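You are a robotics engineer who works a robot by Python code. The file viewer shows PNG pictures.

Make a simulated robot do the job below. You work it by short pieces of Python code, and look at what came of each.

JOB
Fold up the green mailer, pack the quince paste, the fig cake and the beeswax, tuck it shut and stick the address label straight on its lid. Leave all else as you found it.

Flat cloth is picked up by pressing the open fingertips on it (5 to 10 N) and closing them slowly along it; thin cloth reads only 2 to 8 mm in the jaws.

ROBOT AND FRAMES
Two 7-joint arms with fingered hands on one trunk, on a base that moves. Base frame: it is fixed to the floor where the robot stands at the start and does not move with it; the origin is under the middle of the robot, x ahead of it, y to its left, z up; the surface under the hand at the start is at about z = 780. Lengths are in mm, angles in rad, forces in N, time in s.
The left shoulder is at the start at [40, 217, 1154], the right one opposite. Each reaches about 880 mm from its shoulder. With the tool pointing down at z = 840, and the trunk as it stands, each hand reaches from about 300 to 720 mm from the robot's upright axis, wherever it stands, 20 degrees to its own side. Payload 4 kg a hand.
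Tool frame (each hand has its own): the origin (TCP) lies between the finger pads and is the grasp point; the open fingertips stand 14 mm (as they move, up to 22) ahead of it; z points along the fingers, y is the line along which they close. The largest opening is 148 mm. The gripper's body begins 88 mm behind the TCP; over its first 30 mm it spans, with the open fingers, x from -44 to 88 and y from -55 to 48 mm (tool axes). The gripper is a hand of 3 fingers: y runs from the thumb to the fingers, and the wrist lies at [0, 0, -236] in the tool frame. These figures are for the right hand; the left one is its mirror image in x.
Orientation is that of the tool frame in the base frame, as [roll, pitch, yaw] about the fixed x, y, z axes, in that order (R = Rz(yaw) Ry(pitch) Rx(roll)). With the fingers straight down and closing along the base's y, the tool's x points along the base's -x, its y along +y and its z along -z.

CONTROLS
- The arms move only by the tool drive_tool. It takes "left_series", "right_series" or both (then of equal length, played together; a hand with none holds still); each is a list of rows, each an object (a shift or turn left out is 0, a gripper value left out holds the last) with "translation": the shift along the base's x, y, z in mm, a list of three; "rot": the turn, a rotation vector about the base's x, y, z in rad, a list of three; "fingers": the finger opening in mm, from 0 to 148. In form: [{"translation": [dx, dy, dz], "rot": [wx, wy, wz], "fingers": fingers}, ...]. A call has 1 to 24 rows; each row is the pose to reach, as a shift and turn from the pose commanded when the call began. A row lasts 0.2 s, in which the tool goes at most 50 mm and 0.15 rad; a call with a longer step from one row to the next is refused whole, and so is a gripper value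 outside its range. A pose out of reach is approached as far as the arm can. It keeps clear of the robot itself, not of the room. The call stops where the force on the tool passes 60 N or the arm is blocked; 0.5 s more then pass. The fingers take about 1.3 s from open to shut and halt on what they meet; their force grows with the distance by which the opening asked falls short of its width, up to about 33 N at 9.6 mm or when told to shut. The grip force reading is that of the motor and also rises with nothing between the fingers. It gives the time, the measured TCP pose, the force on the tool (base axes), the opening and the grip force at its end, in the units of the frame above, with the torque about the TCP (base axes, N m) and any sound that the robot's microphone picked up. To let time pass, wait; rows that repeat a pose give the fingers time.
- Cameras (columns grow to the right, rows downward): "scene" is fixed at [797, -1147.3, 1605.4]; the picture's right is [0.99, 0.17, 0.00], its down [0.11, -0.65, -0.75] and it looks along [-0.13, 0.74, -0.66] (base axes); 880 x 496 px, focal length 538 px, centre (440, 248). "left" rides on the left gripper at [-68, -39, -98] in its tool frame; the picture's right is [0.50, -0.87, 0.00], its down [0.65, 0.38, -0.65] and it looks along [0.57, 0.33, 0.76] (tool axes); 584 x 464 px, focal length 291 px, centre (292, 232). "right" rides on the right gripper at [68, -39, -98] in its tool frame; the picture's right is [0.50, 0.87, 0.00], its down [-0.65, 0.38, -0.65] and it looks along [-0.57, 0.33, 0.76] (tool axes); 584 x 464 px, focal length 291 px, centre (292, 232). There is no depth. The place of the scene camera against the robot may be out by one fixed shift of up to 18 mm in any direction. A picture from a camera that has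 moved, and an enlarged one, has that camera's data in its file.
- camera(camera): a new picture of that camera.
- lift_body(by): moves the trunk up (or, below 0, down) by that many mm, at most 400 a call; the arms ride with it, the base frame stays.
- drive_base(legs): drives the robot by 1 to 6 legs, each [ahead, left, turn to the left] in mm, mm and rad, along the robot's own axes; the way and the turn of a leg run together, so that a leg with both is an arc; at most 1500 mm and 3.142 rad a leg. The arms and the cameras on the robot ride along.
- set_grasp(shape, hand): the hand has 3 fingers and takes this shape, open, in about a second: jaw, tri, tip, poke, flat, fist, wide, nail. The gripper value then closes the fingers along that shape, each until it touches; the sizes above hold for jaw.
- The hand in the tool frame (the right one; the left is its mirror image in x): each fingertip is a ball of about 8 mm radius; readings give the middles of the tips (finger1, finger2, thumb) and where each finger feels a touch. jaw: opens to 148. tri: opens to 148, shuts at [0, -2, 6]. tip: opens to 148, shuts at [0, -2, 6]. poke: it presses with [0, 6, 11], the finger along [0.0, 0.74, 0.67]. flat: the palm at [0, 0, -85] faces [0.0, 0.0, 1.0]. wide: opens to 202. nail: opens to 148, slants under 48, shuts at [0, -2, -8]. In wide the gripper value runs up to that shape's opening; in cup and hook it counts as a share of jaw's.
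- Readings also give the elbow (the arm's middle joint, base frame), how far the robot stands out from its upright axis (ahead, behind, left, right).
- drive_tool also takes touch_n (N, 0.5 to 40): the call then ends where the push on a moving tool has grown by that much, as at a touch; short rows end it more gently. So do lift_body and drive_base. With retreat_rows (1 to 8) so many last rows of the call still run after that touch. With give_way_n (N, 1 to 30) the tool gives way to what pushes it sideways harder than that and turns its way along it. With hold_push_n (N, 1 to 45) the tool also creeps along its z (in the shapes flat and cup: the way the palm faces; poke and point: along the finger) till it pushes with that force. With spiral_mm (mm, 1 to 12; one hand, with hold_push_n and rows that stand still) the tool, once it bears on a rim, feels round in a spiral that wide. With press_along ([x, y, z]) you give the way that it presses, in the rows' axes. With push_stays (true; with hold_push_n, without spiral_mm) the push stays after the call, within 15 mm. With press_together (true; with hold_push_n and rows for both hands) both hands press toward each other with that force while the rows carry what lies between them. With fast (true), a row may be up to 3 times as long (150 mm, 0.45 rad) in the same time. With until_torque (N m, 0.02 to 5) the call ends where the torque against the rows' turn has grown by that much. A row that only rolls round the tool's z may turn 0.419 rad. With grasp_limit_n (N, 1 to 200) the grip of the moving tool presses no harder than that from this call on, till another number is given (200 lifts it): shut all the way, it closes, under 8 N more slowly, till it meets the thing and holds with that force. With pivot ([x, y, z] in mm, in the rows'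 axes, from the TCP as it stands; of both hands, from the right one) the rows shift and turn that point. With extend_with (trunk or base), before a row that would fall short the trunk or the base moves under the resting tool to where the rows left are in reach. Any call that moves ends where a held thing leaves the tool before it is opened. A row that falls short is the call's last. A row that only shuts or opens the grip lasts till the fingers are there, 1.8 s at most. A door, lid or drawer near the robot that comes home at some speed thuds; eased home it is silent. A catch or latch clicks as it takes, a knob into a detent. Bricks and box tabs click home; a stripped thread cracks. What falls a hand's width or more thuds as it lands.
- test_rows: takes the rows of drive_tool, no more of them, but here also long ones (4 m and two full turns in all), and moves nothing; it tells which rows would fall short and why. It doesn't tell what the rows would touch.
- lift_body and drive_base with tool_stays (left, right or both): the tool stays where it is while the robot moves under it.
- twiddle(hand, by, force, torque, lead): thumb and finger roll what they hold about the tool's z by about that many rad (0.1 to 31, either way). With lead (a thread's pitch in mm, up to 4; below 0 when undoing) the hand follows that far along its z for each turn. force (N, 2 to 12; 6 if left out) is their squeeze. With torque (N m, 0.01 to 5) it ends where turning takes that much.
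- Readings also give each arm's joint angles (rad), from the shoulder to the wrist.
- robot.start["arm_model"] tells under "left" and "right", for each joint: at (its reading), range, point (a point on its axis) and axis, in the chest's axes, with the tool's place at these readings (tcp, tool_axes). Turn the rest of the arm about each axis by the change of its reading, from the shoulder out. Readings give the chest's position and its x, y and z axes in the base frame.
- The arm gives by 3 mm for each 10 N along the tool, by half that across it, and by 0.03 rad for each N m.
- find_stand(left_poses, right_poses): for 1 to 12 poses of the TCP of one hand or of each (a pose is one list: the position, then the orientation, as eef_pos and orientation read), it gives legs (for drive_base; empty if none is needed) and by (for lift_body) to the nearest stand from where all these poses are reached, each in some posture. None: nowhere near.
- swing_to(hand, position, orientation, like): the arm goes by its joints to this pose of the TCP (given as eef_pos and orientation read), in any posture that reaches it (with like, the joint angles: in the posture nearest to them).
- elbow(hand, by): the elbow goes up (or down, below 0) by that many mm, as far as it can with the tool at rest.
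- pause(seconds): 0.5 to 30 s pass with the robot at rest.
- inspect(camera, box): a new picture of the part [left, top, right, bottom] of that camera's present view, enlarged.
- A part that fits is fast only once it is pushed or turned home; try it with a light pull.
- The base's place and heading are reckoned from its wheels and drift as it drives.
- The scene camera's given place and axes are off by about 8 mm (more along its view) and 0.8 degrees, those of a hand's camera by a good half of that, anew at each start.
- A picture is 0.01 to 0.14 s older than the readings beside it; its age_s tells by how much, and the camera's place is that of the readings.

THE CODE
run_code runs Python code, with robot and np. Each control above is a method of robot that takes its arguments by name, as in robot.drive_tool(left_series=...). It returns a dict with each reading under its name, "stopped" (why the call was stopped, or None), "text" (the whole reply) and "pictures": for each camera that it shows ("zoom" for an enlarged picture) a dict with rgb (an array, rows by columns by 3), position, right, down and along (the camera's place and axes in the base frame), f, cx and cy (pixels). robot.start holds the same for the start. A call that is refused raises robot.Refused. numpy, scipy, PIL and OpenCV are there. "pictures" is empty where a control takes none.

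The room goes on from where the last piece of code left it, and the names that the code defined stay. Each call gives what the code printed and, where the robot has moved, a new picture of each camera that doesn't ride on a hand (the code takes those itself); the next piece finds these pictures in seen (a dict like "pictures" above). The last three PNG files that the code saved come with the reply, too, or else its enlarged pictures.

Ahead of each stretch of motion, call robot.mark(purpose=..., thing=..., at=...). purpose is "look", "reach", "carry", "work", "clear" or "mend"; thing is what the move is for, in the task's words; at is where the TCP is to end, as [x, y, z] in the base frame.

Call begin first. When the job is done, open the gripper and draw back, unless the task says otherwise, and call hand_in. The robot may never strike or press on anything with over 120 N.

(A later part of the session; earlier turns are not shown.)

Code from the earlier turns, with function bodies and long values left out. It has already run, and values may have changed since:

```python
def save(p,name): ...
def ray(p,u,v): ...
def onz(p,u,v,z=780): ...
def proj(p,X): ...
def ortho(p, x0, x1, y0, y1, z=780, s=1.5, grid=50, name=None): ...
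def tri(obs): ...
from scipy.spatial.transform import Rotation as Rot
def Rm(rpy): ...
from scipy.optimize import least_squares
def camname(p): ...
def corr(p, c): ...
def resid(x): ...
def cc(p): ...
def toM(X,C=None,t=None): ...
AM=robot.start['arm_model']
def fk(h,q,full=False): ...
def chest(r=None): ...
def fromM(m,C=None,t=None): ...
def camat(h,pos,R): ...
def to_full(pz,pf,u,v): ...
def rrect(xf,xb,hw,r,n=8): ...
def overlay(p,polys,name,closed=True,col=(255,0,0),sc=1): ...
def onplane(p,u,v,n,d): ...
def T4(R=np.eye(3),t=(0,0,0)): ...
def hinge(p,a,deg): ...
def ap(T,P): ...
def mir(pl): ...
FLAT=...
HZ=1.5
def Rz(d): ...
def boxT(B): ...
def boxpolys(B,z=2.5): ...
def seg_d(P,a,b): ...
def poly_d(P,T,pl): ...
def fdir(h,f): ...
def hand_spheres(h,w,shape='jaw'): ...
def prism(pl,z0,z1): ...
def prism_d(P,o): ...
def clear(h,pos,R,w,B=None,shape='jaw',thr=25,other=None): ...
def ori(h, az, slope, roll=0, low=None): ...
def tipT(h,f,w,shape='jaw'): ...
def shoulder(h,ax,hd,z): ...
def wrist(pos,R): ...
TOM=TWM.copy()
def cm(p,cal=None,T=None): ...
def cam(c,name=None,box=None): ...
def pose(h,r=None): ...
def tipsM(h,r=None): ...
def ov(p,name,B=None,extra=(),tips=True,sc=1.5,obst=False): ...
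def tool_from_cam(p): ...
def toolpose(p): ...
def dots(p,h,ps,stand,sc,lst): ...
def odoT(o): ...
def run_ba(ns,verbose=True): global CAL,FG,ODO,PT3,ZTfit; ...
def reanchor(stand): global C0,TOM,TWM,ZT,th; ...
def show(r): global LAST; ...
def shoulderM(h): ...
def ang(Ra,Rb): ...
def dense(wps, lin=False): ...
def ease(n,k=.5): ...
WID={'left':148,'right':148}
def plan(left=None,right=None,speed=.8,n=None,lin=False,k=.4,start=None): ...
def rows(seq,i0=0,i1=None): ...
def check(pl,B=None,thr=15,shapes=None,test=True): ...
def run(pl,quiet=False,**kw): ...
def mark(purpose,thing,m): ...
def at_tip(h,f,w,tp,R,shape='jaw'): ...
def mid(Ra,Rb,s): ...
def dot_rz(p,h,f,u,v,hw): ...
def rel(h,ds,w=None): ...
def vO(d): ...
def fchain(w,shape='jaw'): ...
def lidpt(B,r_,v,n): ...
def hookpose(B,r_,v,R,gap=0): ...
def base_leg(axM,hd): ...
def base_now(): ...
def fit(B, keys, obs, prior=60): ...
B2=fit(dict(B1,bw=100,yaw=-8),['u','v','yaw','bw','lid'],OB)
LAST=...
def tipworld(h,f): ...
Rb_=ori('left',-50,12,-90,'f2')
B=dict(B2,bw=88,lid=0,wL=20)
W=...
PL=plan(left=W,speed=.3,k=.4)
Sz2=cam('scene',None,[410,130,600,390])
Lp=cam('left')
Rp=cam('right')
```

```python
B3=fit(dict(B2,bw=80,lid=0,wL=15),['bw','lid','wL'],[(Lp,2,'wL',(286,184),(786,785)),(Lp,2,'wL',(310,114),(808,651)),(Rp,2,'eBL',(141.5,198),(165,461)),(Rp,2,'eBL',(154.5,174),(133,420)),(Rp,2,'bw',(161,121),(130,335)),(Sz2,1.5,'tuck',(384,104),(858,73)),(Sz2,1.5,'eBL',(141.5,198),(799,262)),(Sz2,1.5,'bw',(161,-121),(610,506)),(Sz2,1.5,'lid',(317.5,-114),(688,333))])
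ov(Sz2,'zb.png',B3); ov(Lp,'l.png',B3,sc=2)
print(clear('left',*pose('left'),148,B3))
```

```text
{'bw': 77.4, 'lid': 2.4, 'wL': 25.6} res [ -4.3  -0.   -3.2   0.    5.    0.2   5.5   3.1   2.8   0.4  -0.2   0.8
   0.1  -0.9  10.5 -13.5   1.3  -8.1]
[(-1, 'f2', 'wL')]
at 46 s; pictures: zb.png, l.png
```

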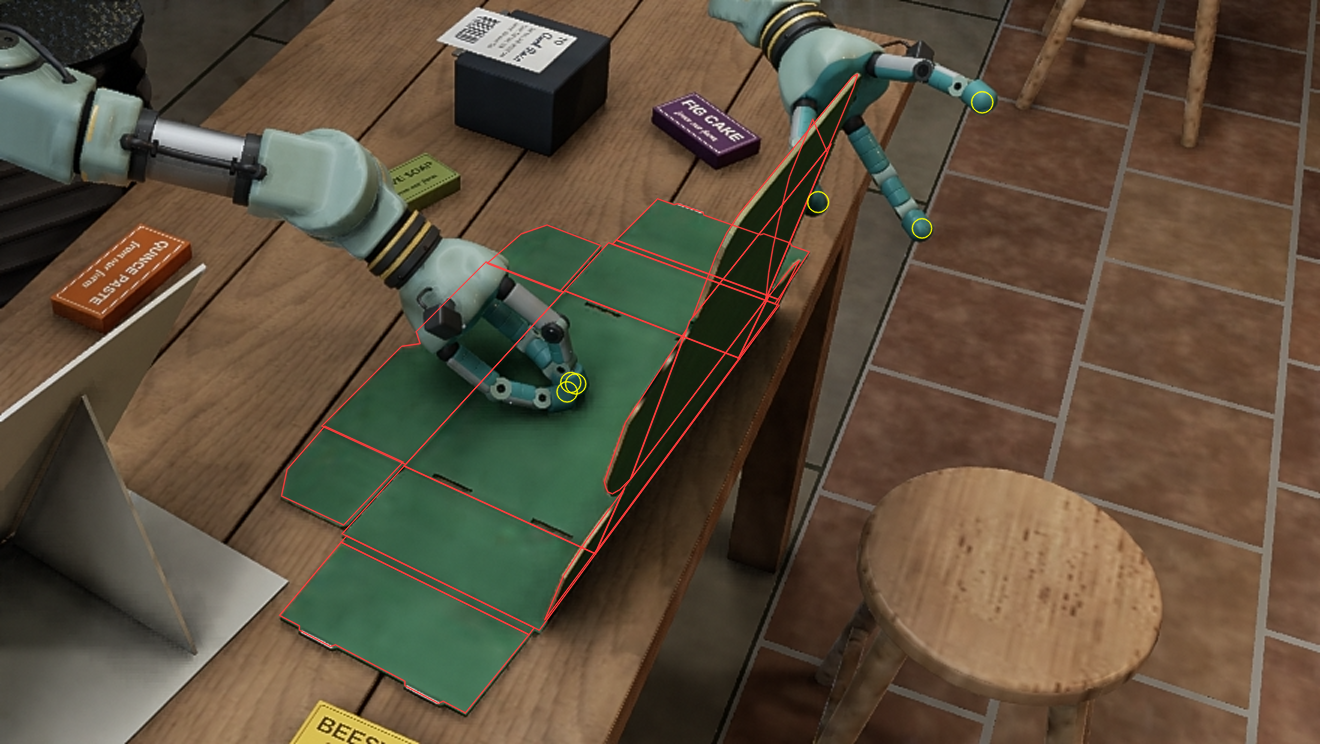

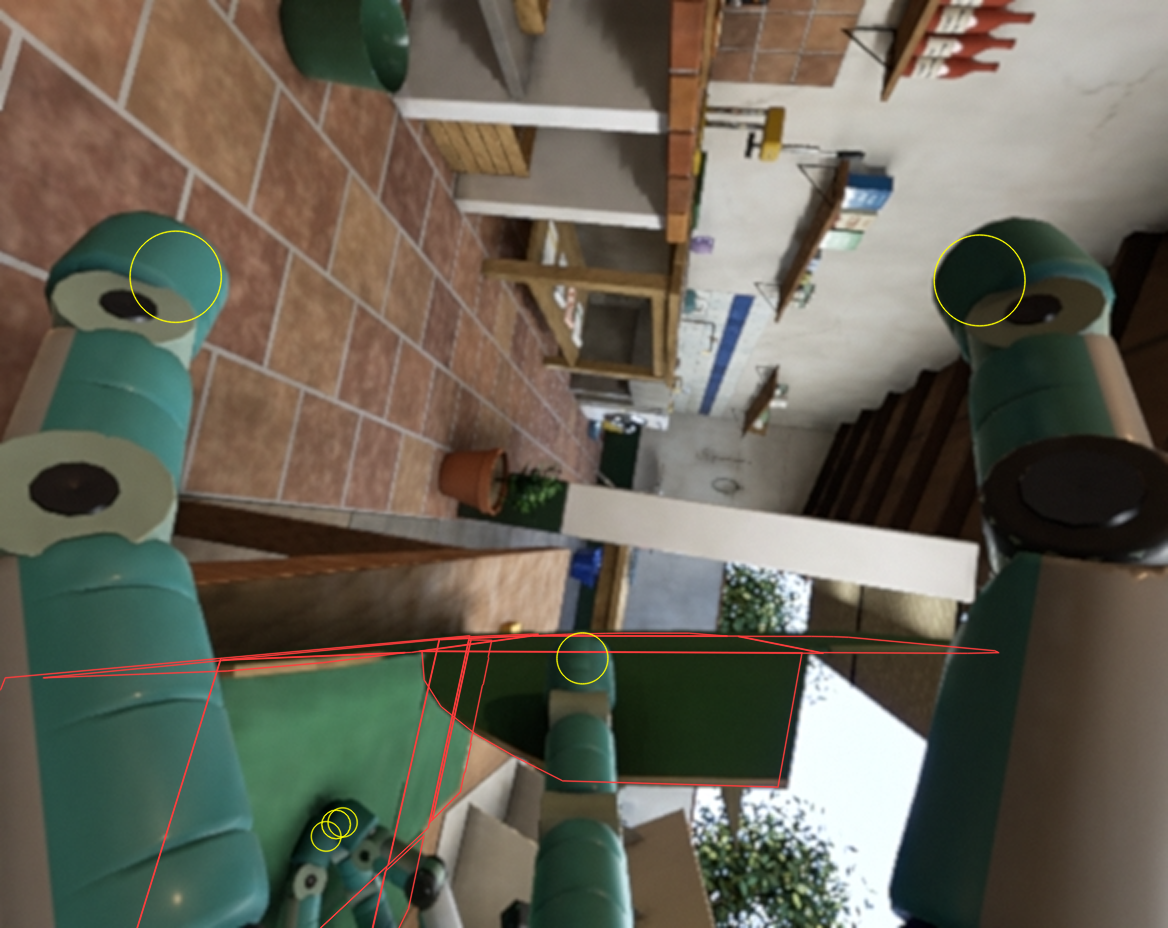

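```python
W=[];Bs=[]
for ph,lid,r_,v,n,az in ((84,2,148,125,-17,-46),(95,4,146,104,-14,-50),(110,6,142,102,-12,-52),(127,6,138,102,-12,-52)):
    Rx=ori('left',az,13,-90,'f2')
    B=dict(B3,bw=ph,lid=lid,wL=30); pos=at_tip('left','f2',148,lidpt(B,r_,v,n),Rx); W.append((pos,Rx)); print(ph,clear('left',pos,Rx,148,B,thr=25,other=('right',*pose('right'),0)),'\n   ', [c for c in clear('right',*pose('right'),0,B,thr=40) if c[2] in ('bw','lid','tuck','wL','wR')])
PL=plan(left=W,speed=.25,k=.5); check(PL,None)
```

```text
84 [(3, 'f2', 'wL'), (10, 'f2', 'lid')] 
    []
95 [(-5, 'f2', 'wL'), (-3, 'f2', 'lid'), (17, 'palm', 'wL')] 
    []
110 [(-5, 'f2', 'wL'), (-4, 'f2', 'lid'), (21, 'palm', 'wL')] 
    []
127 [(-2, 'f2', 'lid'), (-2, 'f2', 'wL'), (13, 'f1', 'eBL')] 
    [(22, 'cam', 'lid'), (28, 'th', 'lid'), (37, 'cam', 'wR'), (40, 'palm', 'lid')]
rows 13
left reach max 625 []
every row is in reach
at 46 s; pictures: scene
```

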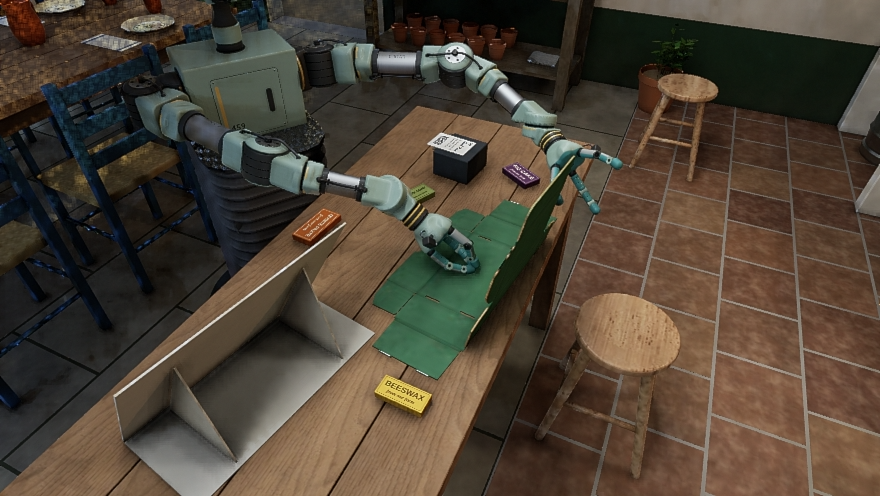

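```python
Rx=ori('left',-52,13,-90,'f2'); B=dict(B3,bw=125,lid=6,wL=30); W[-1]=(at_tip('left','f2',148,lidpt(B,138,102,-12),Rx),Rx)
PL=plan(left=W,speed=.27,k=.5)
mark('work','the back wall of the green mailer',W[-1][0])
r=run(PL)
Sz2=cam('scene',None,[350,130,600,390]); ov(Sz2,'za.png',B)
B=dict(B3,bw=87,lid=2,wL=25); Ry=ori('left',-44,14,-90,'f2')
W2=[(at_tip('left','f2',148,lidpt(dict(B,bw=108,lid=4),142,106,-16),Rx),Rx),(at_tip('left','f2',148,lidpt(dict(B,bw=92),148,122,-18),Rx),Rx),(at_tip('left','f2',148,lidpt(B,155,172,-18),Ry),Ry)]
PL=plan(left=W2,speed=.35,k=.4)
mark('clear','the back wall of the green mailer',W2[-1][0])
r=run(PL)
Sz2=cam('scene',None,[410,130,600,390]); ov(Sz2,'zb.png',B)
Lp=cam('left'); ov(Lp,'l.png',B,sc=2); Rp=cam('right')
```

```text
t 48.7 stopped: None
  left [ 78.  147.9 122.1] F [1.8 0.3 0.9] w 147.9 g 0.0 q [1.66, 1.16, -1.99, 1.37, -2.33, -0.18, 1.45] elb [-275.  491.  262.]
  right [-18.7   2.8  15.8] F [ 0.8 -3.5 18.2] w 0.3 g 33.1 q [1.47, -0.39, -1.92, 0.61, -2.23, 0.56, 0.72] elb [-475.  -85.  213.]
   ['left_touch: [-, [70.7, 47.3, -15.9], -]', 'right_still pressing with: 18', "left joints allow a turn about the tool's z of: [4.887, -1.92]"]
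t 51.3 stopped: None
  left [181.9 212.5 156.9] F [ 0.  -0.8 -0.2] w 147.8 g 0.0 q [1.8, 0.94, -2.37, 0.79, -2.35, -0.55, 1.99] elb [-253.  427.  289.]
  right [-18.7   2.8  15.8] F [ 0.1 -4.9 17.8] w 0.3 g 32.6 q [1.47, -0.39, -1.92, 0.61, -2.23, 0.56, 0.72] elb [-478.  -83.  215.]
   ['right_still pressing with: 18', "left joints allow a turn about the tool's z of: [5.236, -1.047]"]
at 51 s; pictures: scene, za.png, zb.png, l.png
```

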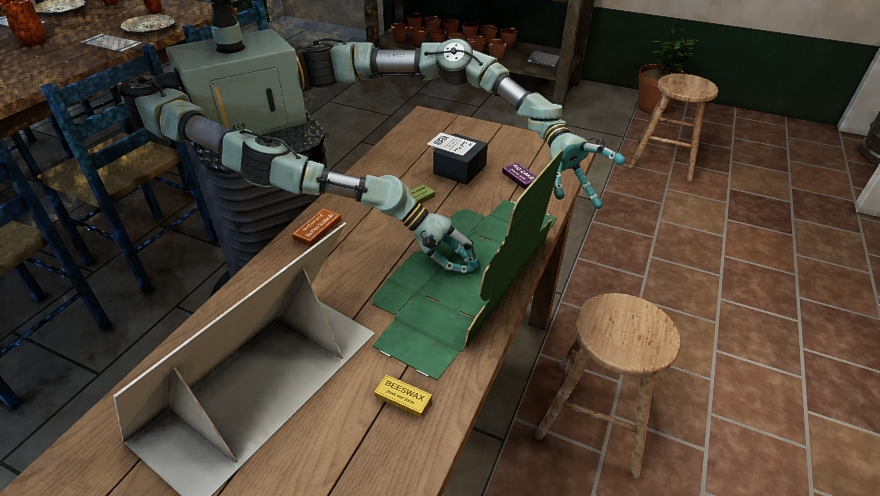

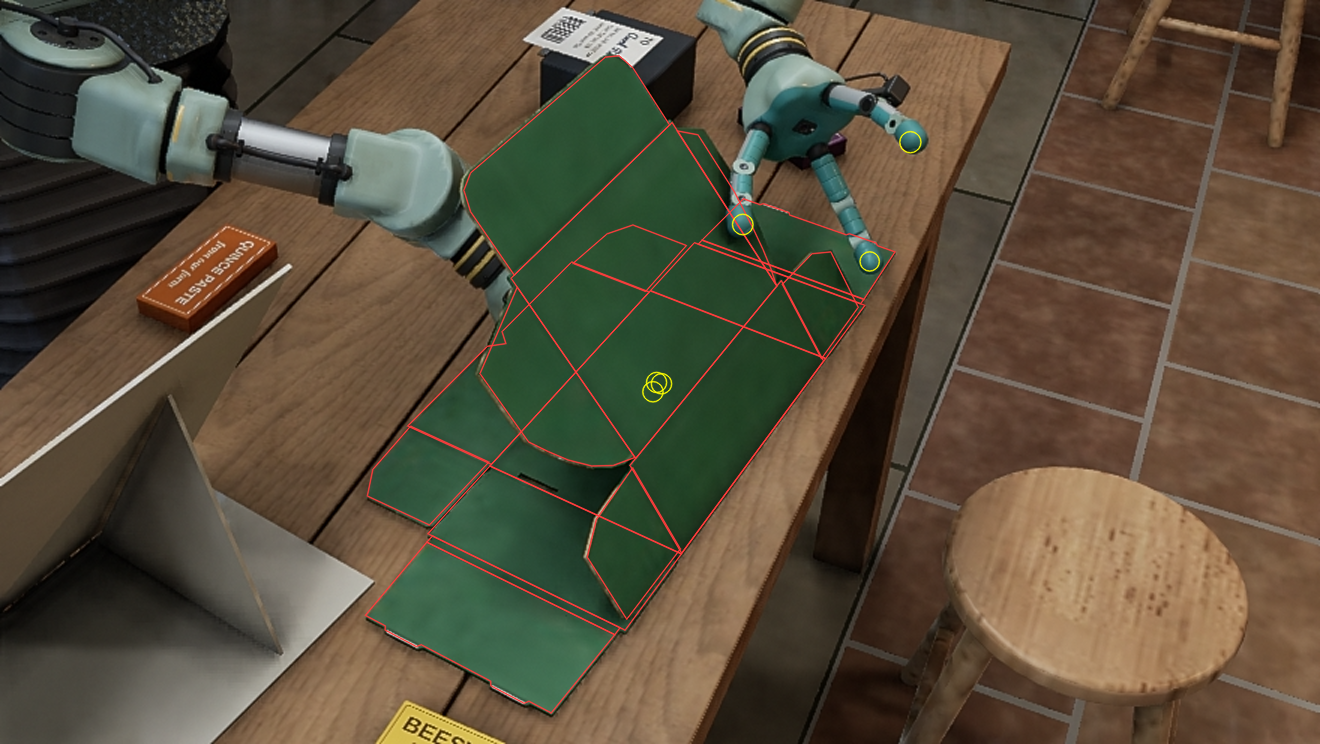

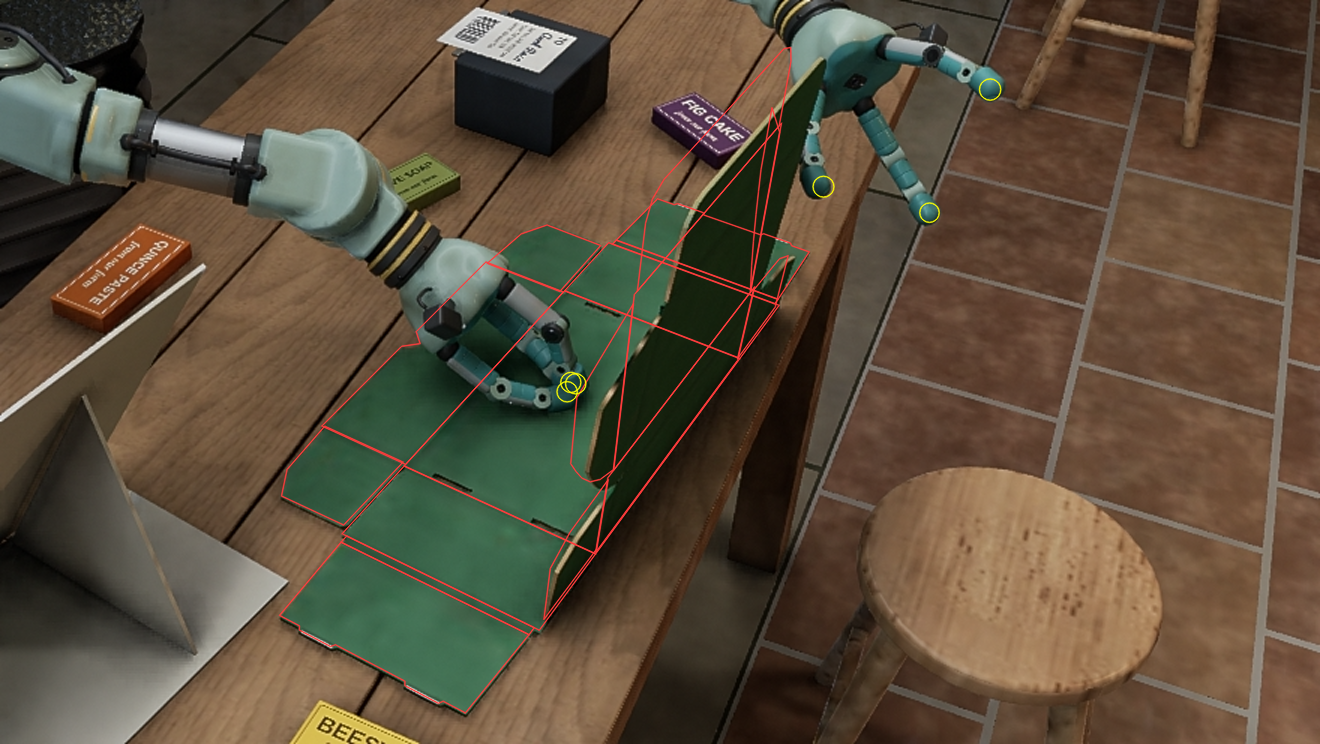

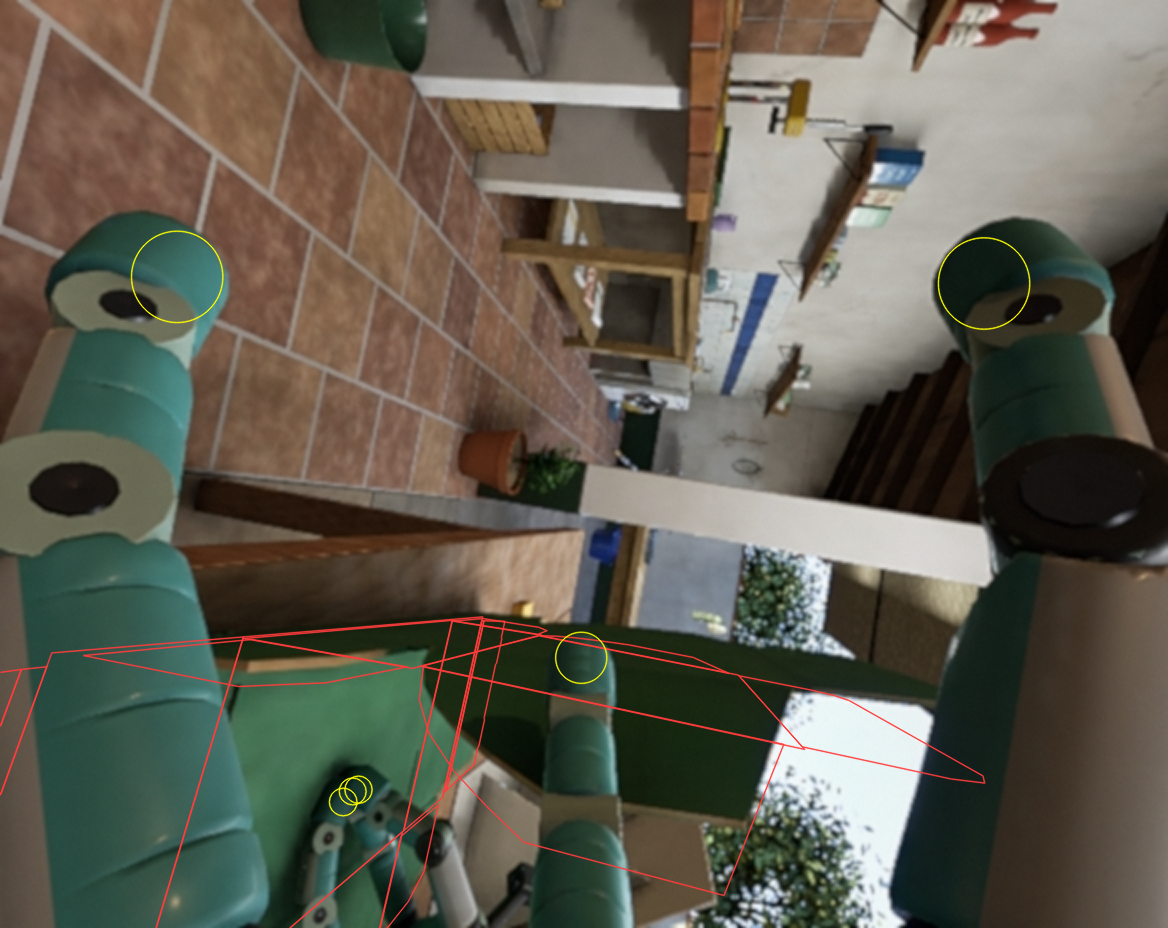

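```python
B4=fit(dict(B3,bw=84,lid=0,wL=20),['bw','lid','wL'],[(Lp,2,'wL',(286,184),(748,824)),(Lp,2,'wL',(310,114),(790,691)),(Sz2,1.5,'tuck',(384,104),(823,58)),(Sz2,1.5,'eBL',(141.5,198),(793,258)),(Sz2,1.5,'eBR',(141.5,-198),(556,572)),(Sz2,1.5,'wR',(229,-184),(588,470)),(Sz2,1.5,'wR',(286,-184),(601,405)),(Lp,2,'bw',(161,121),(420,650))])
ov(Sz2,'zb.png',B4); ov(Lp,'l.png',B4,sc=2); ov(Rp,'r.png',B4,sc=2)
print(clear('left',*pose('left'),148,B4))
```

```text
{'bw': 82.6, 'lid': 1.8, 'wL': 23.4} res [-5.3 -0.2 -2.   0.8  0.5  0.7  0.2 -0.2  0.3 -0.2 -0.6  1.1 -0.2  2.5
 -2.   0.5]
[(12, 'f2', 'wL')]
at 51 s; pictures: zb.png, l.png, r.png
```

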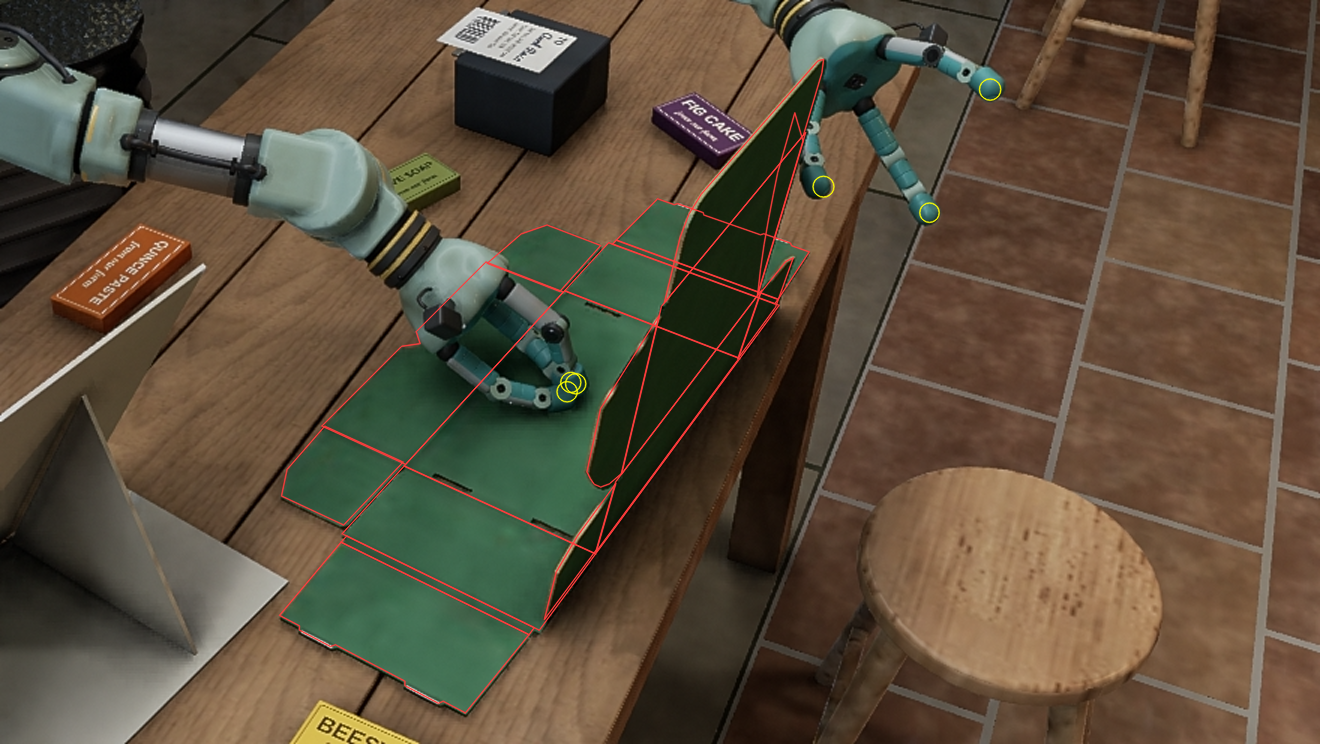

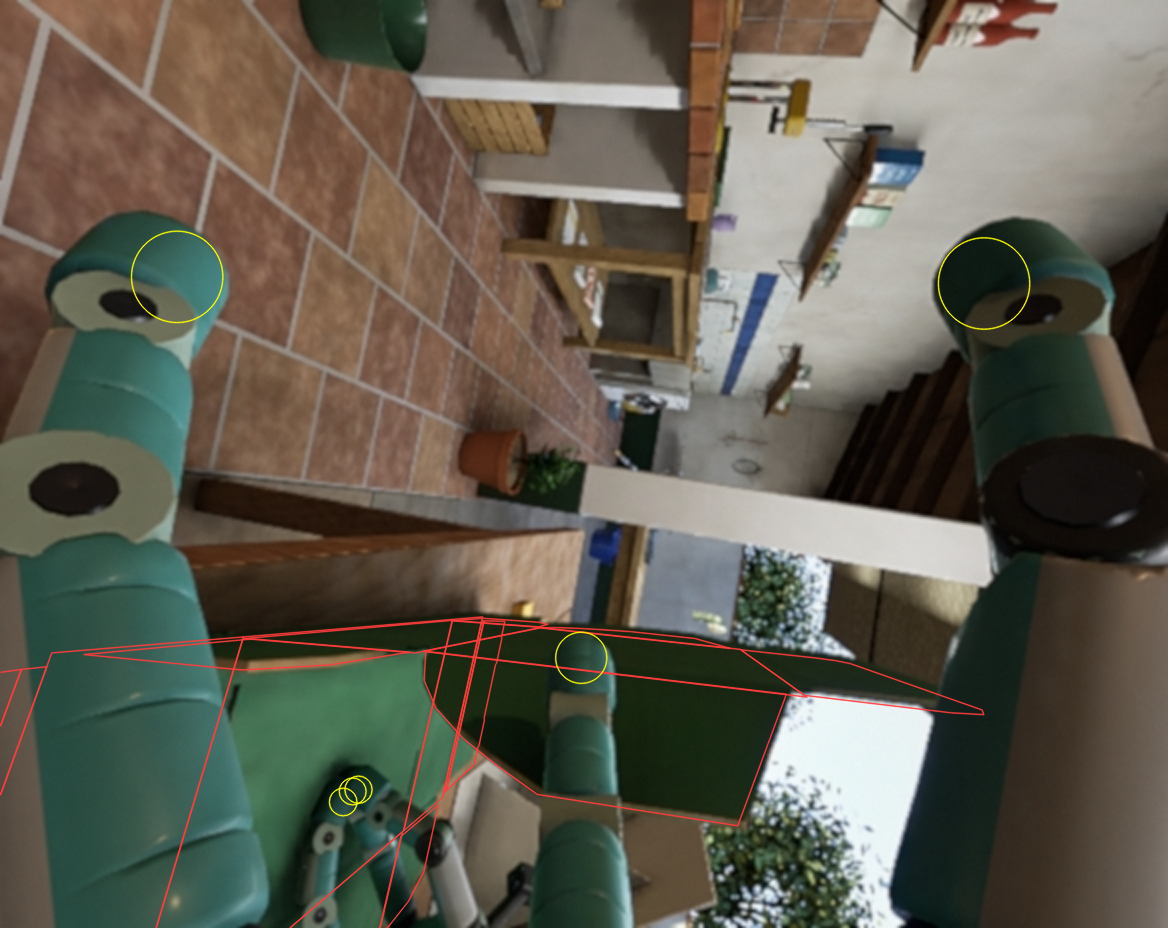

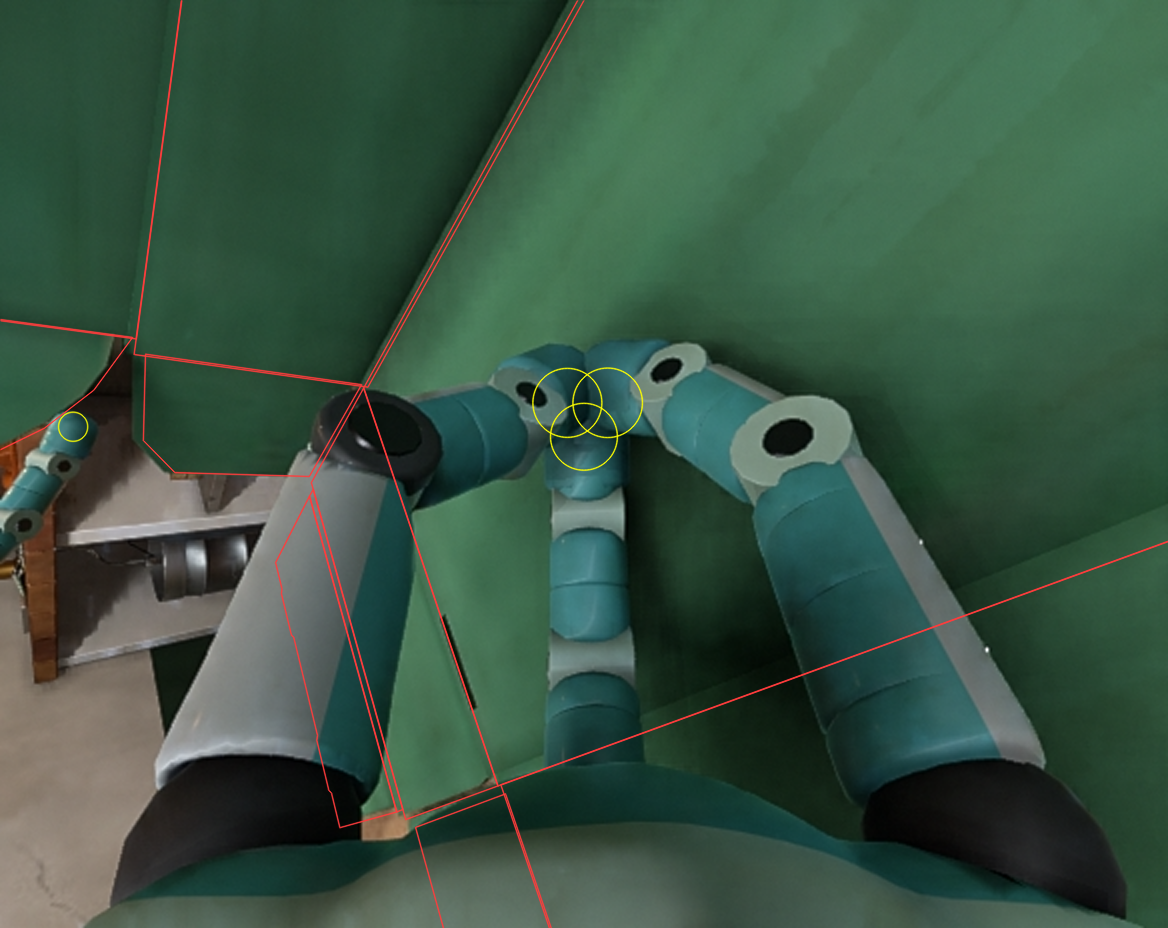

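```python
def panel_clear(Ba,ka,Bb,kb):
    T=boxT(Ba); pl=np.array(FLAT[ka],float); pts=np.concatenate([np.linspace(pl[i],pl[(i+1)%len(pl)],25) for i in range(len(pl))])
    P=ap(T[ka],np.c_[pts,np.full(len(pts),HZ)]); return (poly_d(P,boxT(Bb)[kb],FLAT[kb])-1.4).min()
for wl in (23,15,10,5,0):
    Bq=dict(B4,wL=wl); print(wl,round(min(panel_clear(Bq,'wL',dict(Bq,sL=a,pL=b,iL=b),'iL') for a in range(40,95,2) for b in (0,5)),1))
def part_d(h,pos,R,w,B,f,k,shape='jaw'):
    P,Rr,N=hand_spheres(h,w,shape); P=P@R.T+pos; m=np.char.startswith(N,f); T=boxT(B)
    d=poly_d(P[m],T[k],FLAT[k])-Rr[m]; i=np.argmin(d); return d[i],ap(np.linalg.inv(T[k]),P[m][i])
wq=56
def forkpose(B,az,sl,lev=38,r_=186,dn=0):
    R=ori('left',az,sl,0); T=boxT(B)['wL']
    m=(tipT('left','th',wq)+tipT('left','f1',wq))/2
    return ap(T,[82+r_,114+lev,dn])-R@m,R
for wl,azs in ((23,(15,5,-5,-15)),(-17,(-25,-35,-45,-55))):
    B=dict(B4,wL=wl)
    for az in azs:
        pos,R=forkpose(B,az,52,dn=-2)
        print(wl,az,round(np.linalg.norm(wrist(pos,R)-shoulderM('left'))),[(f,round(part_d('left',pos,R,wq,B,f,'wL')[0]),part_d('left',pos,R,wq,B,f,'wL')[1]-[82,114,0]) for f in ('th','f1')],[c for c in clear('left',pos,R,wq,B,thr=20) if not(c[2]=='wL' and c[1][:2] in('th','f1'))])
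```

```text
23 -2.8
15 2.8
10 7.8
5 10.6
0 12.2
23 15 624 [('th', 1, array([223.6,  23.7, -10.3])), ('f1', 6, array([167. ,  53.2,  17.5]))] [(2, 'f2tip', 'lid'), (9, 'f2tip', 'wL'), (15, 'th', 'lid'), (16, 'th', 'tuck')]
23 5 607 [('th', -2, array([223.4,  21.9,  -7.4])), ('f1', 2, array([167.1,  56.6,  14.4]))] [(10, 'f2tip', 'lid'), (12, 'th', 'lid'), (15, 'f2tip', 'wL'), (16, 'th', 'tuck')]
23 -5 595 [('th', -5, array([223.2,  20.7,  -4.2])), ('f1', -1, array([167.3,  59.4,  10.8]))] [(10, 'th', 'lid'), (14, 'th', 'tuck'), (19, 'f2tip', 'lid')]
23 -15 589 [('th', -8, array([222.9,  20. ,  -0.9])), ('f1', -5, array([167.6,  61.6,   6.7]))] [(8, 'th', 'lid'), (13, 'th', 'tuck')]
-17 -25 613 [('th', 1, array([222.6,  21.2, -10.2])), ('f1', 6, array([167.9,  54.4,  17.4]))] [(8, 'f2tip', 'lid'), (8, 'f2tip', 'wL'), (11, 'th', 'tuck'), (12, 'th', 'lid')]
-17 -35 619 [('th', -2, array([222.3,  19.4,  -7.3])), ('f1', 2, array([168.3,  57.8,  14.4]))] [(9, 'th', 'lid'), (11, 'th', 'tuck'), (14, 'f2tip', 'lid'), (14, 'f2tip', 'wL')]
-17 -45 630 [('th', -5, array([221.9,  18.2,  -4.1])), ('f1', -1, array([168.7,  60.6,  10.8]))] [(7, 'th', 'lid'), (10, 'th', 'tuck')]
-17 -55 646 [('th', -9, array([221.6,  17.5,  -0.8])), ('f1', -5, array([169.2,  62.8,   6.8]))] [(6, 'th', 'lid'), (10, 'th', 'tuck')]
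at 51 s; pictures: none, as the robot has not moved
```

```python
p0,R0_=pose('left')
Bw=dict(B4); pF,RF=forkpose(Bw,10,52,lev=40,dn=-1)
outw=boxT(Bw)['wL'][:3,1]; print(outw,pF)
W=[(p0+[-15,50,5],mid(R0_,RF,.15),125),((95,275,195),mid(R0_,RF,.6),95),(pF+outw*75,RF,78),(pF,RF,70)]
PL=plan(left=W,speed=.6); check(PL,Bw,thr=20)
TW=[];BT=[]
for wl,az in ((23,0),(10,-14),(-4,-28),(-18,-42)):
    B=dict(B4,wL=wl); pos,R=forkpose(B,az,52,lev=40,dn=-1); TW.append((pos,R,wq)); BT.append(B)
P2=plan(left=[PL['left'][-1]]+TW,n=20); check(P2,None)
```

```text
[-0.3  1.   0. ] [ 98.5 114.5 186.8]
rows 14
left reach max 621 [((4, 14), ('th', 'wL')), ((7, 14), ('f1tip', 'wL')), ((9, 14), ('f2tip', 'lid')), ((12, 0), ('f2', 'wL')), ((15, 10), ('f2tip', 'wL')), ((16, 14), ('th', 'lid')), ((18, 14), ('th', 'tuck'))]
left hand would fall short: row 3, 4, 5, 6, 7, 8, 9, 10, 11, 12, 13, 14 (row 3: joint 3, 5 at its end (1 is at the shoulder); short by 3.0 mm and 0.017 rad; another posture of the arm reaches the last pose; with extend_with the robot looks for a place from which the rows are in reach)
rows 20
left reach max 626 []
left hand would fall short: row 4, 5, 6, 7, 8, 9, 10, 11, 12, 13, 14, 15, 16, 17, 18, 19, 20 (row 4: joint 3, 5 at its end (1 is at the shoulder); short by 18.0 mm and 0.105 rad; another posture of the arm reaches the last pose; with extend_with the robot looks for a place from which the rows are in reach)
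at 51 s; pictures: scene
```

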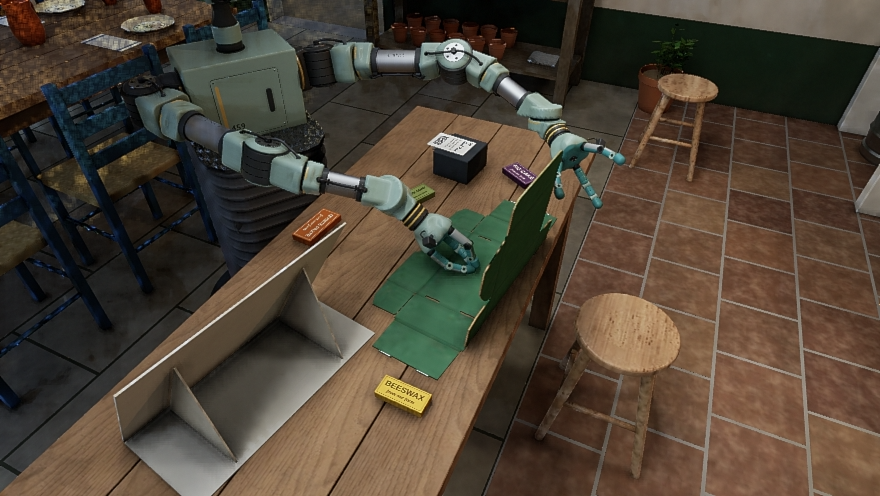

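```python
def fkM(h,q,full=False,r=None):
    c,A=chest(r); p,R,pts=fk(h,q,True); T=TOM@T4(A,c)
    return (ap(T,p),T[:3,:3]@R,ap(T,pts)) if full else (ap(T,p),T[:3,:3]@R)
def ik(h,pos,R,like,wl=.02,elb=None):
    rg=np.array(AM[h]['range']); like=np.clip(like,rg[:,0]+.03,rg[:,1]-.03)
    def res(q):
        p,Rq,pts=fkM(h,q,True); r=np.r_[(p-pos)/5,Rot.from_matrix(Rq@R.T).as_rotvec()*50,(q-like)*wl*10]
        return r if elb is None else np.r_[r,(pts[3][2]-elb)/100]
    s=least_squares(res,like,bounds=(rg[:,0]+.02,rg[:,1]-.02)); return s.x,np.linalg.norm(s.fun[:6])
def jpath(h,q0,q1,w0,w1,n=10):
    out=[]; e=pose(h)[0]-fkM(h,q0)[0] if np.allclose(q0,LAST[h+'_joint angles']) else np.zeros(3)
    for s in np.linspace(0,1,n+1)[1:]:
        p,R=fkM(h,np.array(q0)*(1-s)+np.array(q1)*s); out.append((p+e*(1-s),R,w0+(w1-w0)*s))
    return out
def azsl(R): z=R[:,2]; return round(np.degrees(np.arctan2(z[1],z[0]))),round(np.degrees(np.arcsin(-z[2])))
q0=np.array(LAST['left_joint angles'])
q1,e=ik('left',pF+outw*75,RF,[1.9,.8,-1.8,.8,-1.8,1.4,0]); print(q1.round(2).tolist(),e)
for p,R,w in jpath('left',q0,q1,148,78): print(p,azsl(R),clear('left',p,R,w,Bw,thr=25))
```

```text
[1.99, 0.76, -1.98, 1.18, -2.32, 1.56, 0.73] 0.002155653017447879
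[199.3 209.9 172.4] (-37, 13) [(22, 'f2', 'wL')]
[210.9 209.2 184.1] (-30, 13) []
[216.4 209.6 191.9] (-24, 15) []
[215.6 209.9 196.1] (-18, 18) []
[208.3 209.5 197.3] (-13, 22) [(23, 'f2', 'wL')]
[194.5 208.  196.4] (-8, 27) [(13, 'f2', 'wL'), (20, 'palm', 'wL')]
[174.3 204.8 194.1] (-3, 32) [(-2, 'f2', 'wL'), (22, 'palm', 'wL')]
[147.9 200.1 191.7] (1, 39) [(-9, 'f2', 'wL')]
[115.6 193.9 189.9] (5, 45) [(-11, 'f2', 'wL')]
[ 77.8 186.5 189.8] (10, 52) [(17, 'f2tip', 'wL')]
at 51 s; pictures: none, as the robot has not moved
```

```python
Rv=jpath('left',q0,q1,148,78)[5][1]
qv,e=ik('left',np.array([175,280,200.]),Rv,q0*.4+q1*.6); print(qv.round(2).tolist(),e)
W=jpath('left',q0,qv,148,105,5)+[((115,262,195),mid(Rv,RF,.6),85),(pF+outw*70,RF,78),(pF,RF,70)]
PL=plan(left=W,speed=.6); check(PL,Bw,thr=20)
P2=plan(left=W+TW,n=24); check(P2,None)
```

```text
[2.0, 1.02, -2.16, 1.19, -2.37, 0.72, 1.2] 0.00041439507297617287
rows 17
left reach max 621 [((4, 17), ('th', 'wL')), ((7, 13), ('f2tip', 'wL')), ((7, 17), ('f1tip', 'wL')), ((9, 17), ('f2tip', 'lid')), ((12, 0), ('f2', 'wL')), ((16, 17), ('th', 'lid')), ((18, 17), ('th', 'tuck'))]
every row is in reach
rows 24
left reach max 626 []
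every row is in reach
at 51 s; pictures: scene
```

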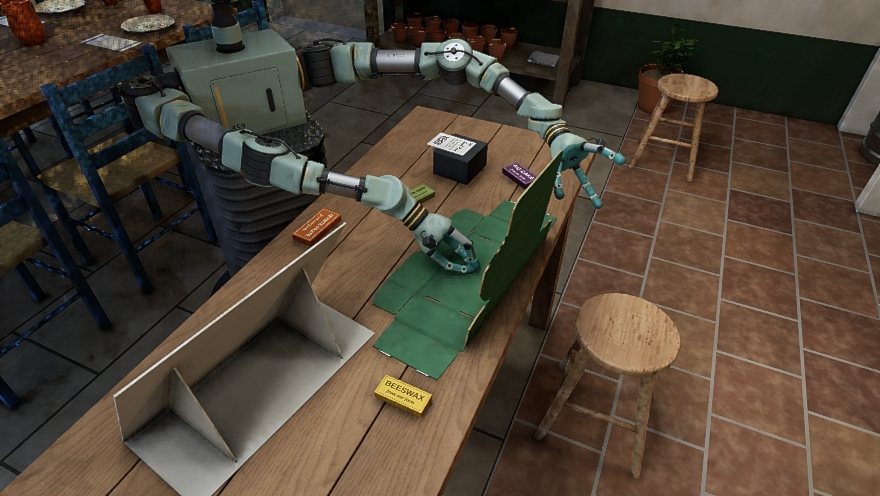

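```python
W[-3]=((108,268,195),mid(Rv,RF,.65),85)
PL=plan(left=W,speed=.55)
mark('mend','the left wing of the green mailer',pF)
r=run(PL); print(tipsM('left'))
Sz2=cam('scene',None,[410,90,640,330]); ov(Sz2,'zb.png',B4)
Lp=cam('left'); ov(Lp,'l.png',B4,sc=2)
```

```text
t 55.7 stopped: None
  left [ 98.4 114.4 185.9] F [0.3 0.8 0.6] w 69.3 g 0.1 q [1.97, 0.52, -2.14, 0.9, -2.09, 1.43, 0.74] elb [-253.  281.  375.]
  right [-18.7   3.   15.8] F [ 0.2 -5.1 17.3] w 0.3 g 32.9 q [1.46, -0.4, -1.92, 0.59, -2.23, 0.56, 0.72] elb [-478.  -82.  216.]
   ['right_still pressing with: 18', "left joints allow a turn about the tool's z of: [3.665, -2.443]"]
{'f1': array([ 78.5, 148.9, 167.7]), 'f2': array([ 91.3,  75.4, 167.3]), 'th': array([135.6, 120.5, 206.8])}
at 56 s; pictures: scene, zb.png, l.png
```

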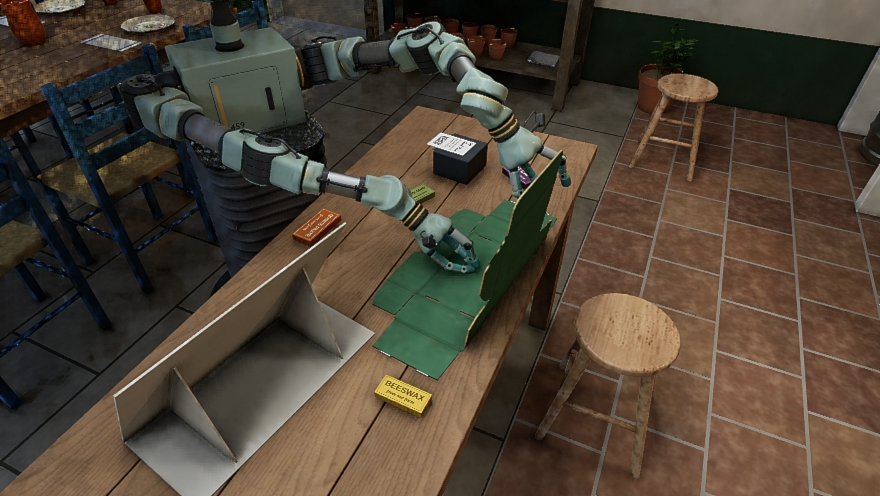

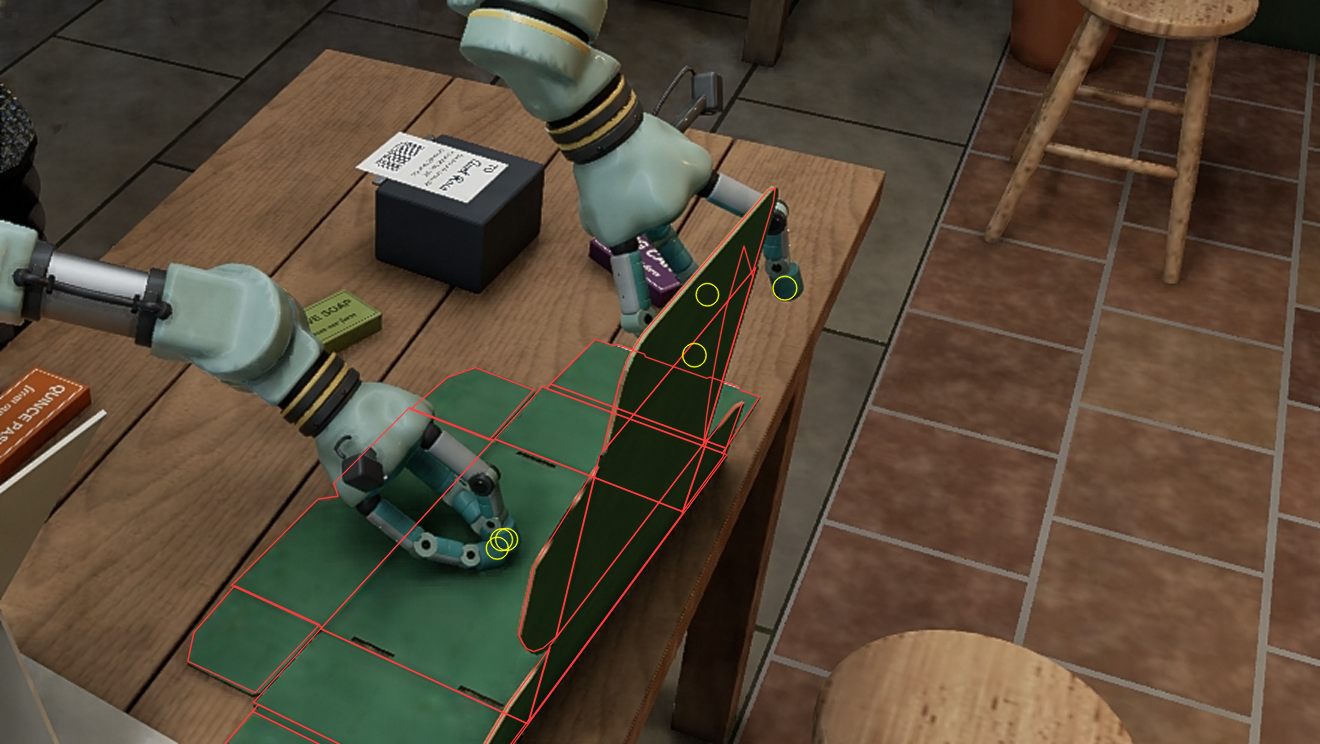

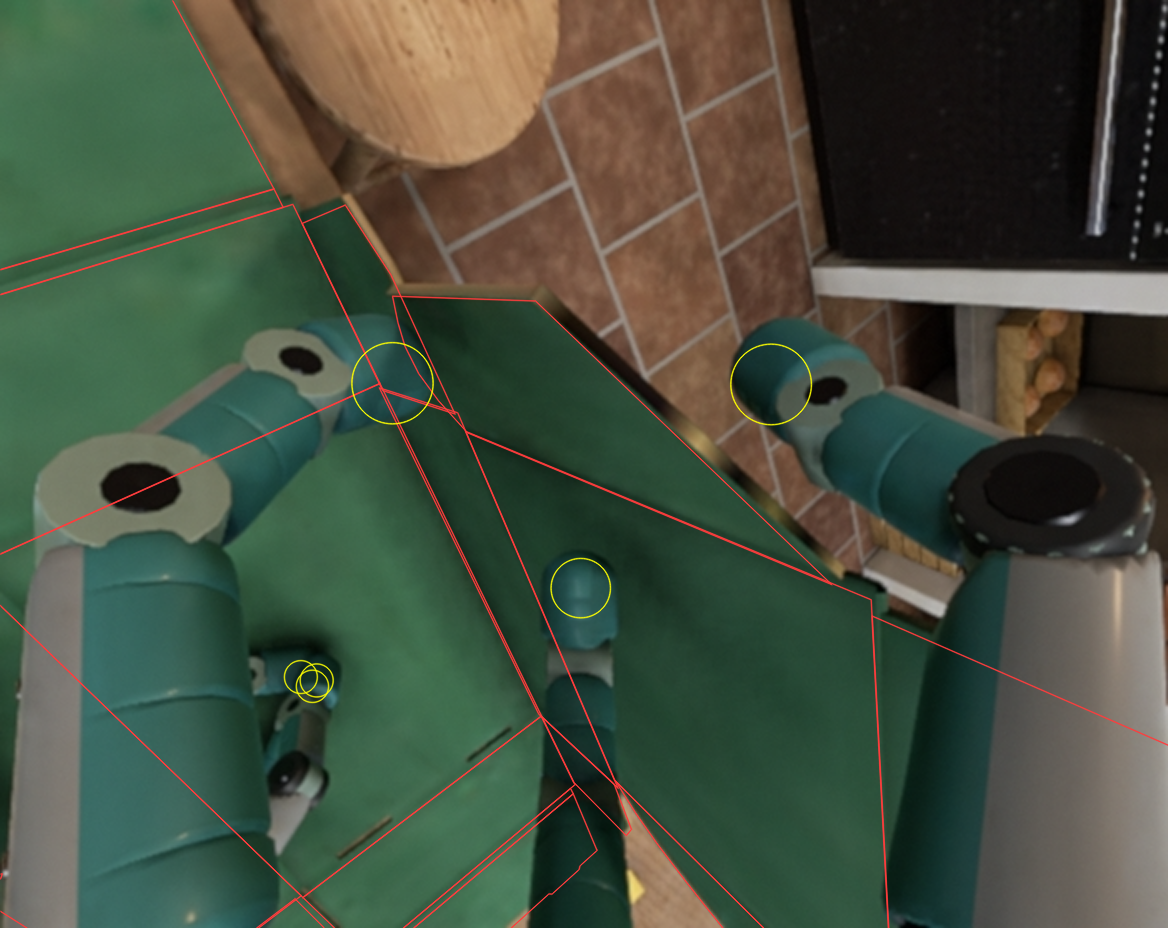

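```python
print([dot_rz(Lp,'left',f,u/2,v/2,8.7) for f,u,v in (('f1',141,487),('f1',301,360),('th',826,390))],fchain(69.3))
def fchain(w,shape='jaw'):
    s=w/148; r=8+w/2; tip=np.array([r,6.])
    da=np.radians(np.interp(w,[0,70,110,148],[-32,-24,-14,9])); j3=tip-21.7*np.array([np.sin(da),np.cos(da)]); b=np.array([38,-90.])
    j2=np.array([np.interp(w,[0,70,110,148],[40,58,65,67]),np.interp(w,[0,70,110,148],[-38,-44,-46,-47.3])])
    return [b,j2,j3,tip]
print(fchain(69.3))
for wl,azs in ((23,(5,-5,-15,-25)),(-17,(-35,-45,-55))):
    B=dict(B4,wL=wl)
    for az in azs:
        pos,R=forkpose(B,az,52,lev=40,dn=-1)
        print(wl,az,round(np.linalg.norm(wrist(pos,R)-shoulderM('left'))),[(f,round(part_d('left',pos,R,wq,B,f,'wL')[0]),part_d('left',pos,R,wq,B,f,'wL')[1]-[82,114,0]) for f in ('th','f1')],[c for c in clear('left',pos,R,wq,B,thr=20) if not(c[2]=='wL' and c[1][:2] in('th','f1'))])
```

```text
[array([ 62. , -44.5]), array([ 56.2, -11.8]), array([ 49.8, -15.2])] [array([ 38., -90.]), array([ 63.4, -44.6]), array([ 45.9, -15.4]), array([42.6,  6. ])]
[array([ 38., -90.]), array([ 57.8, -43.9]), array([ 51.5, -13.8]), array([42.6,  6. ])]
23 5 603 [('th', 3, array([225.5,  23.1, -10.9])), ('f1', 3, array([167.1,  58.6,  15.4]))] [(12, 'f2tip', 'lid'), (14, 'th', 'lid'), (15, 'f2tip', 'wL'), (18, 'th', 'tuck')]
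23 -5 591 [('th', -1, array([225.3,  21. ,  -7.5])), ('f1', 0, array([167.3,  61.4,  11.8]))] [(12, 'th', 'lid'), (16, 'th', 'tuck')]
23 -15 585 [('th', -4, array([225. ,  19.6,  -3.8])), ('f1', -4, array([167.6,  63.6,   7.7]))] [(9, 'th', 'lid'), (14, 'th', 'tuck')]
23 -25 585 [('th', -8, array([217.8,  17.5,  -1.8])), ('f1', -9, array([167.9,  65. ,   3.4]))] [(6, 'thtip', 'lid'), (13, 'th', 'tuck')]
-17 -35 617 [('th', 2, array([224.4,  20.5, -10.8])), ('f1', 3, array([168.3,  59.8,  15.4]))] [(11, 'th', 'lid'), (14, 'th', 'tuck'), (15, 'f2tip', 'lid'), (15, 'f2tip', 'wL')]
-17 -45 628 [('th', -2, array([224. ,  18.5,  -7.5])), ('f1', 0, array([168.7,  62.6,  11.8]))] [(9, 'th', 'lid'), (12, 'th', 'tuck')]
-17 -55 644 [('th', -5, array([223.6,  17. ,  -3.8])), ('f1', -4, array([169.2,  64.8,   7.8]))] [(7, 'th', 'lid'), (11, 'th', 'tuck')]
at 56 s; pictures: none, as the robot has not moved
```

```python
wq=52; TW=[]
for wl,az in ((23,1),(10,-12),(-4,-26),(-18,-40)):
    B=dict(B4,wL=wl); pos,R=forkpose(B,az,52,lev=40,dn=-1); TW.append((pos,R,wq))
print([(f,round(part_d('left',pos,R,wq,B,f,'wL')[0])) for f in ('th','f1')])
PL=plan(left=TW,speed=.55); check(PL,None)
r=run(PL); print(tipsM('left'))
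Sz2=cam('scene',None,[410,90,640,330]); ov(Sz2,'zb.png',B)
Lp=cam('left'); ov(Lp,'l.png',B,sc=2)
```

```text
[('th', 0), ('f1', 1)]
rows 11
left reach max 623 []
every row is in reach
t 58.5 stopped: None
  left [115.6 121.4 188.3] F [-0.2  0.6  2.6] w 43.5 g 1.7 q [1.87, 0.74, -1.84, 0.79, -1.64, 1.19, -0.41] elb [-243.  352.  338.]
  right [-18.1   1.9  15. ] F [ 1.9 -3.3 18.4] w 0.3 g 33.2 q [1.46, -0.4, -1.92, 0.59, -2.23, 0.56, 0.72] elb [-475.  -82.  216.]
   ['left_touch: [[-22.6, 10.0, 13.3], -, [2.2, -34.3, -19.8]]', 'right_still pressing with: 18', "left joints allow a turn about the tool's z of: [2.443, -3.491]"]
{'f1': array([122.3, 142.9, 176.5]), 'f2': array([ 97.5, 109.4, 176.7]), 'th': array([135.6, 104.8, 202.2])}
at 58 s; pictures: scene, zb.png, l.png
```

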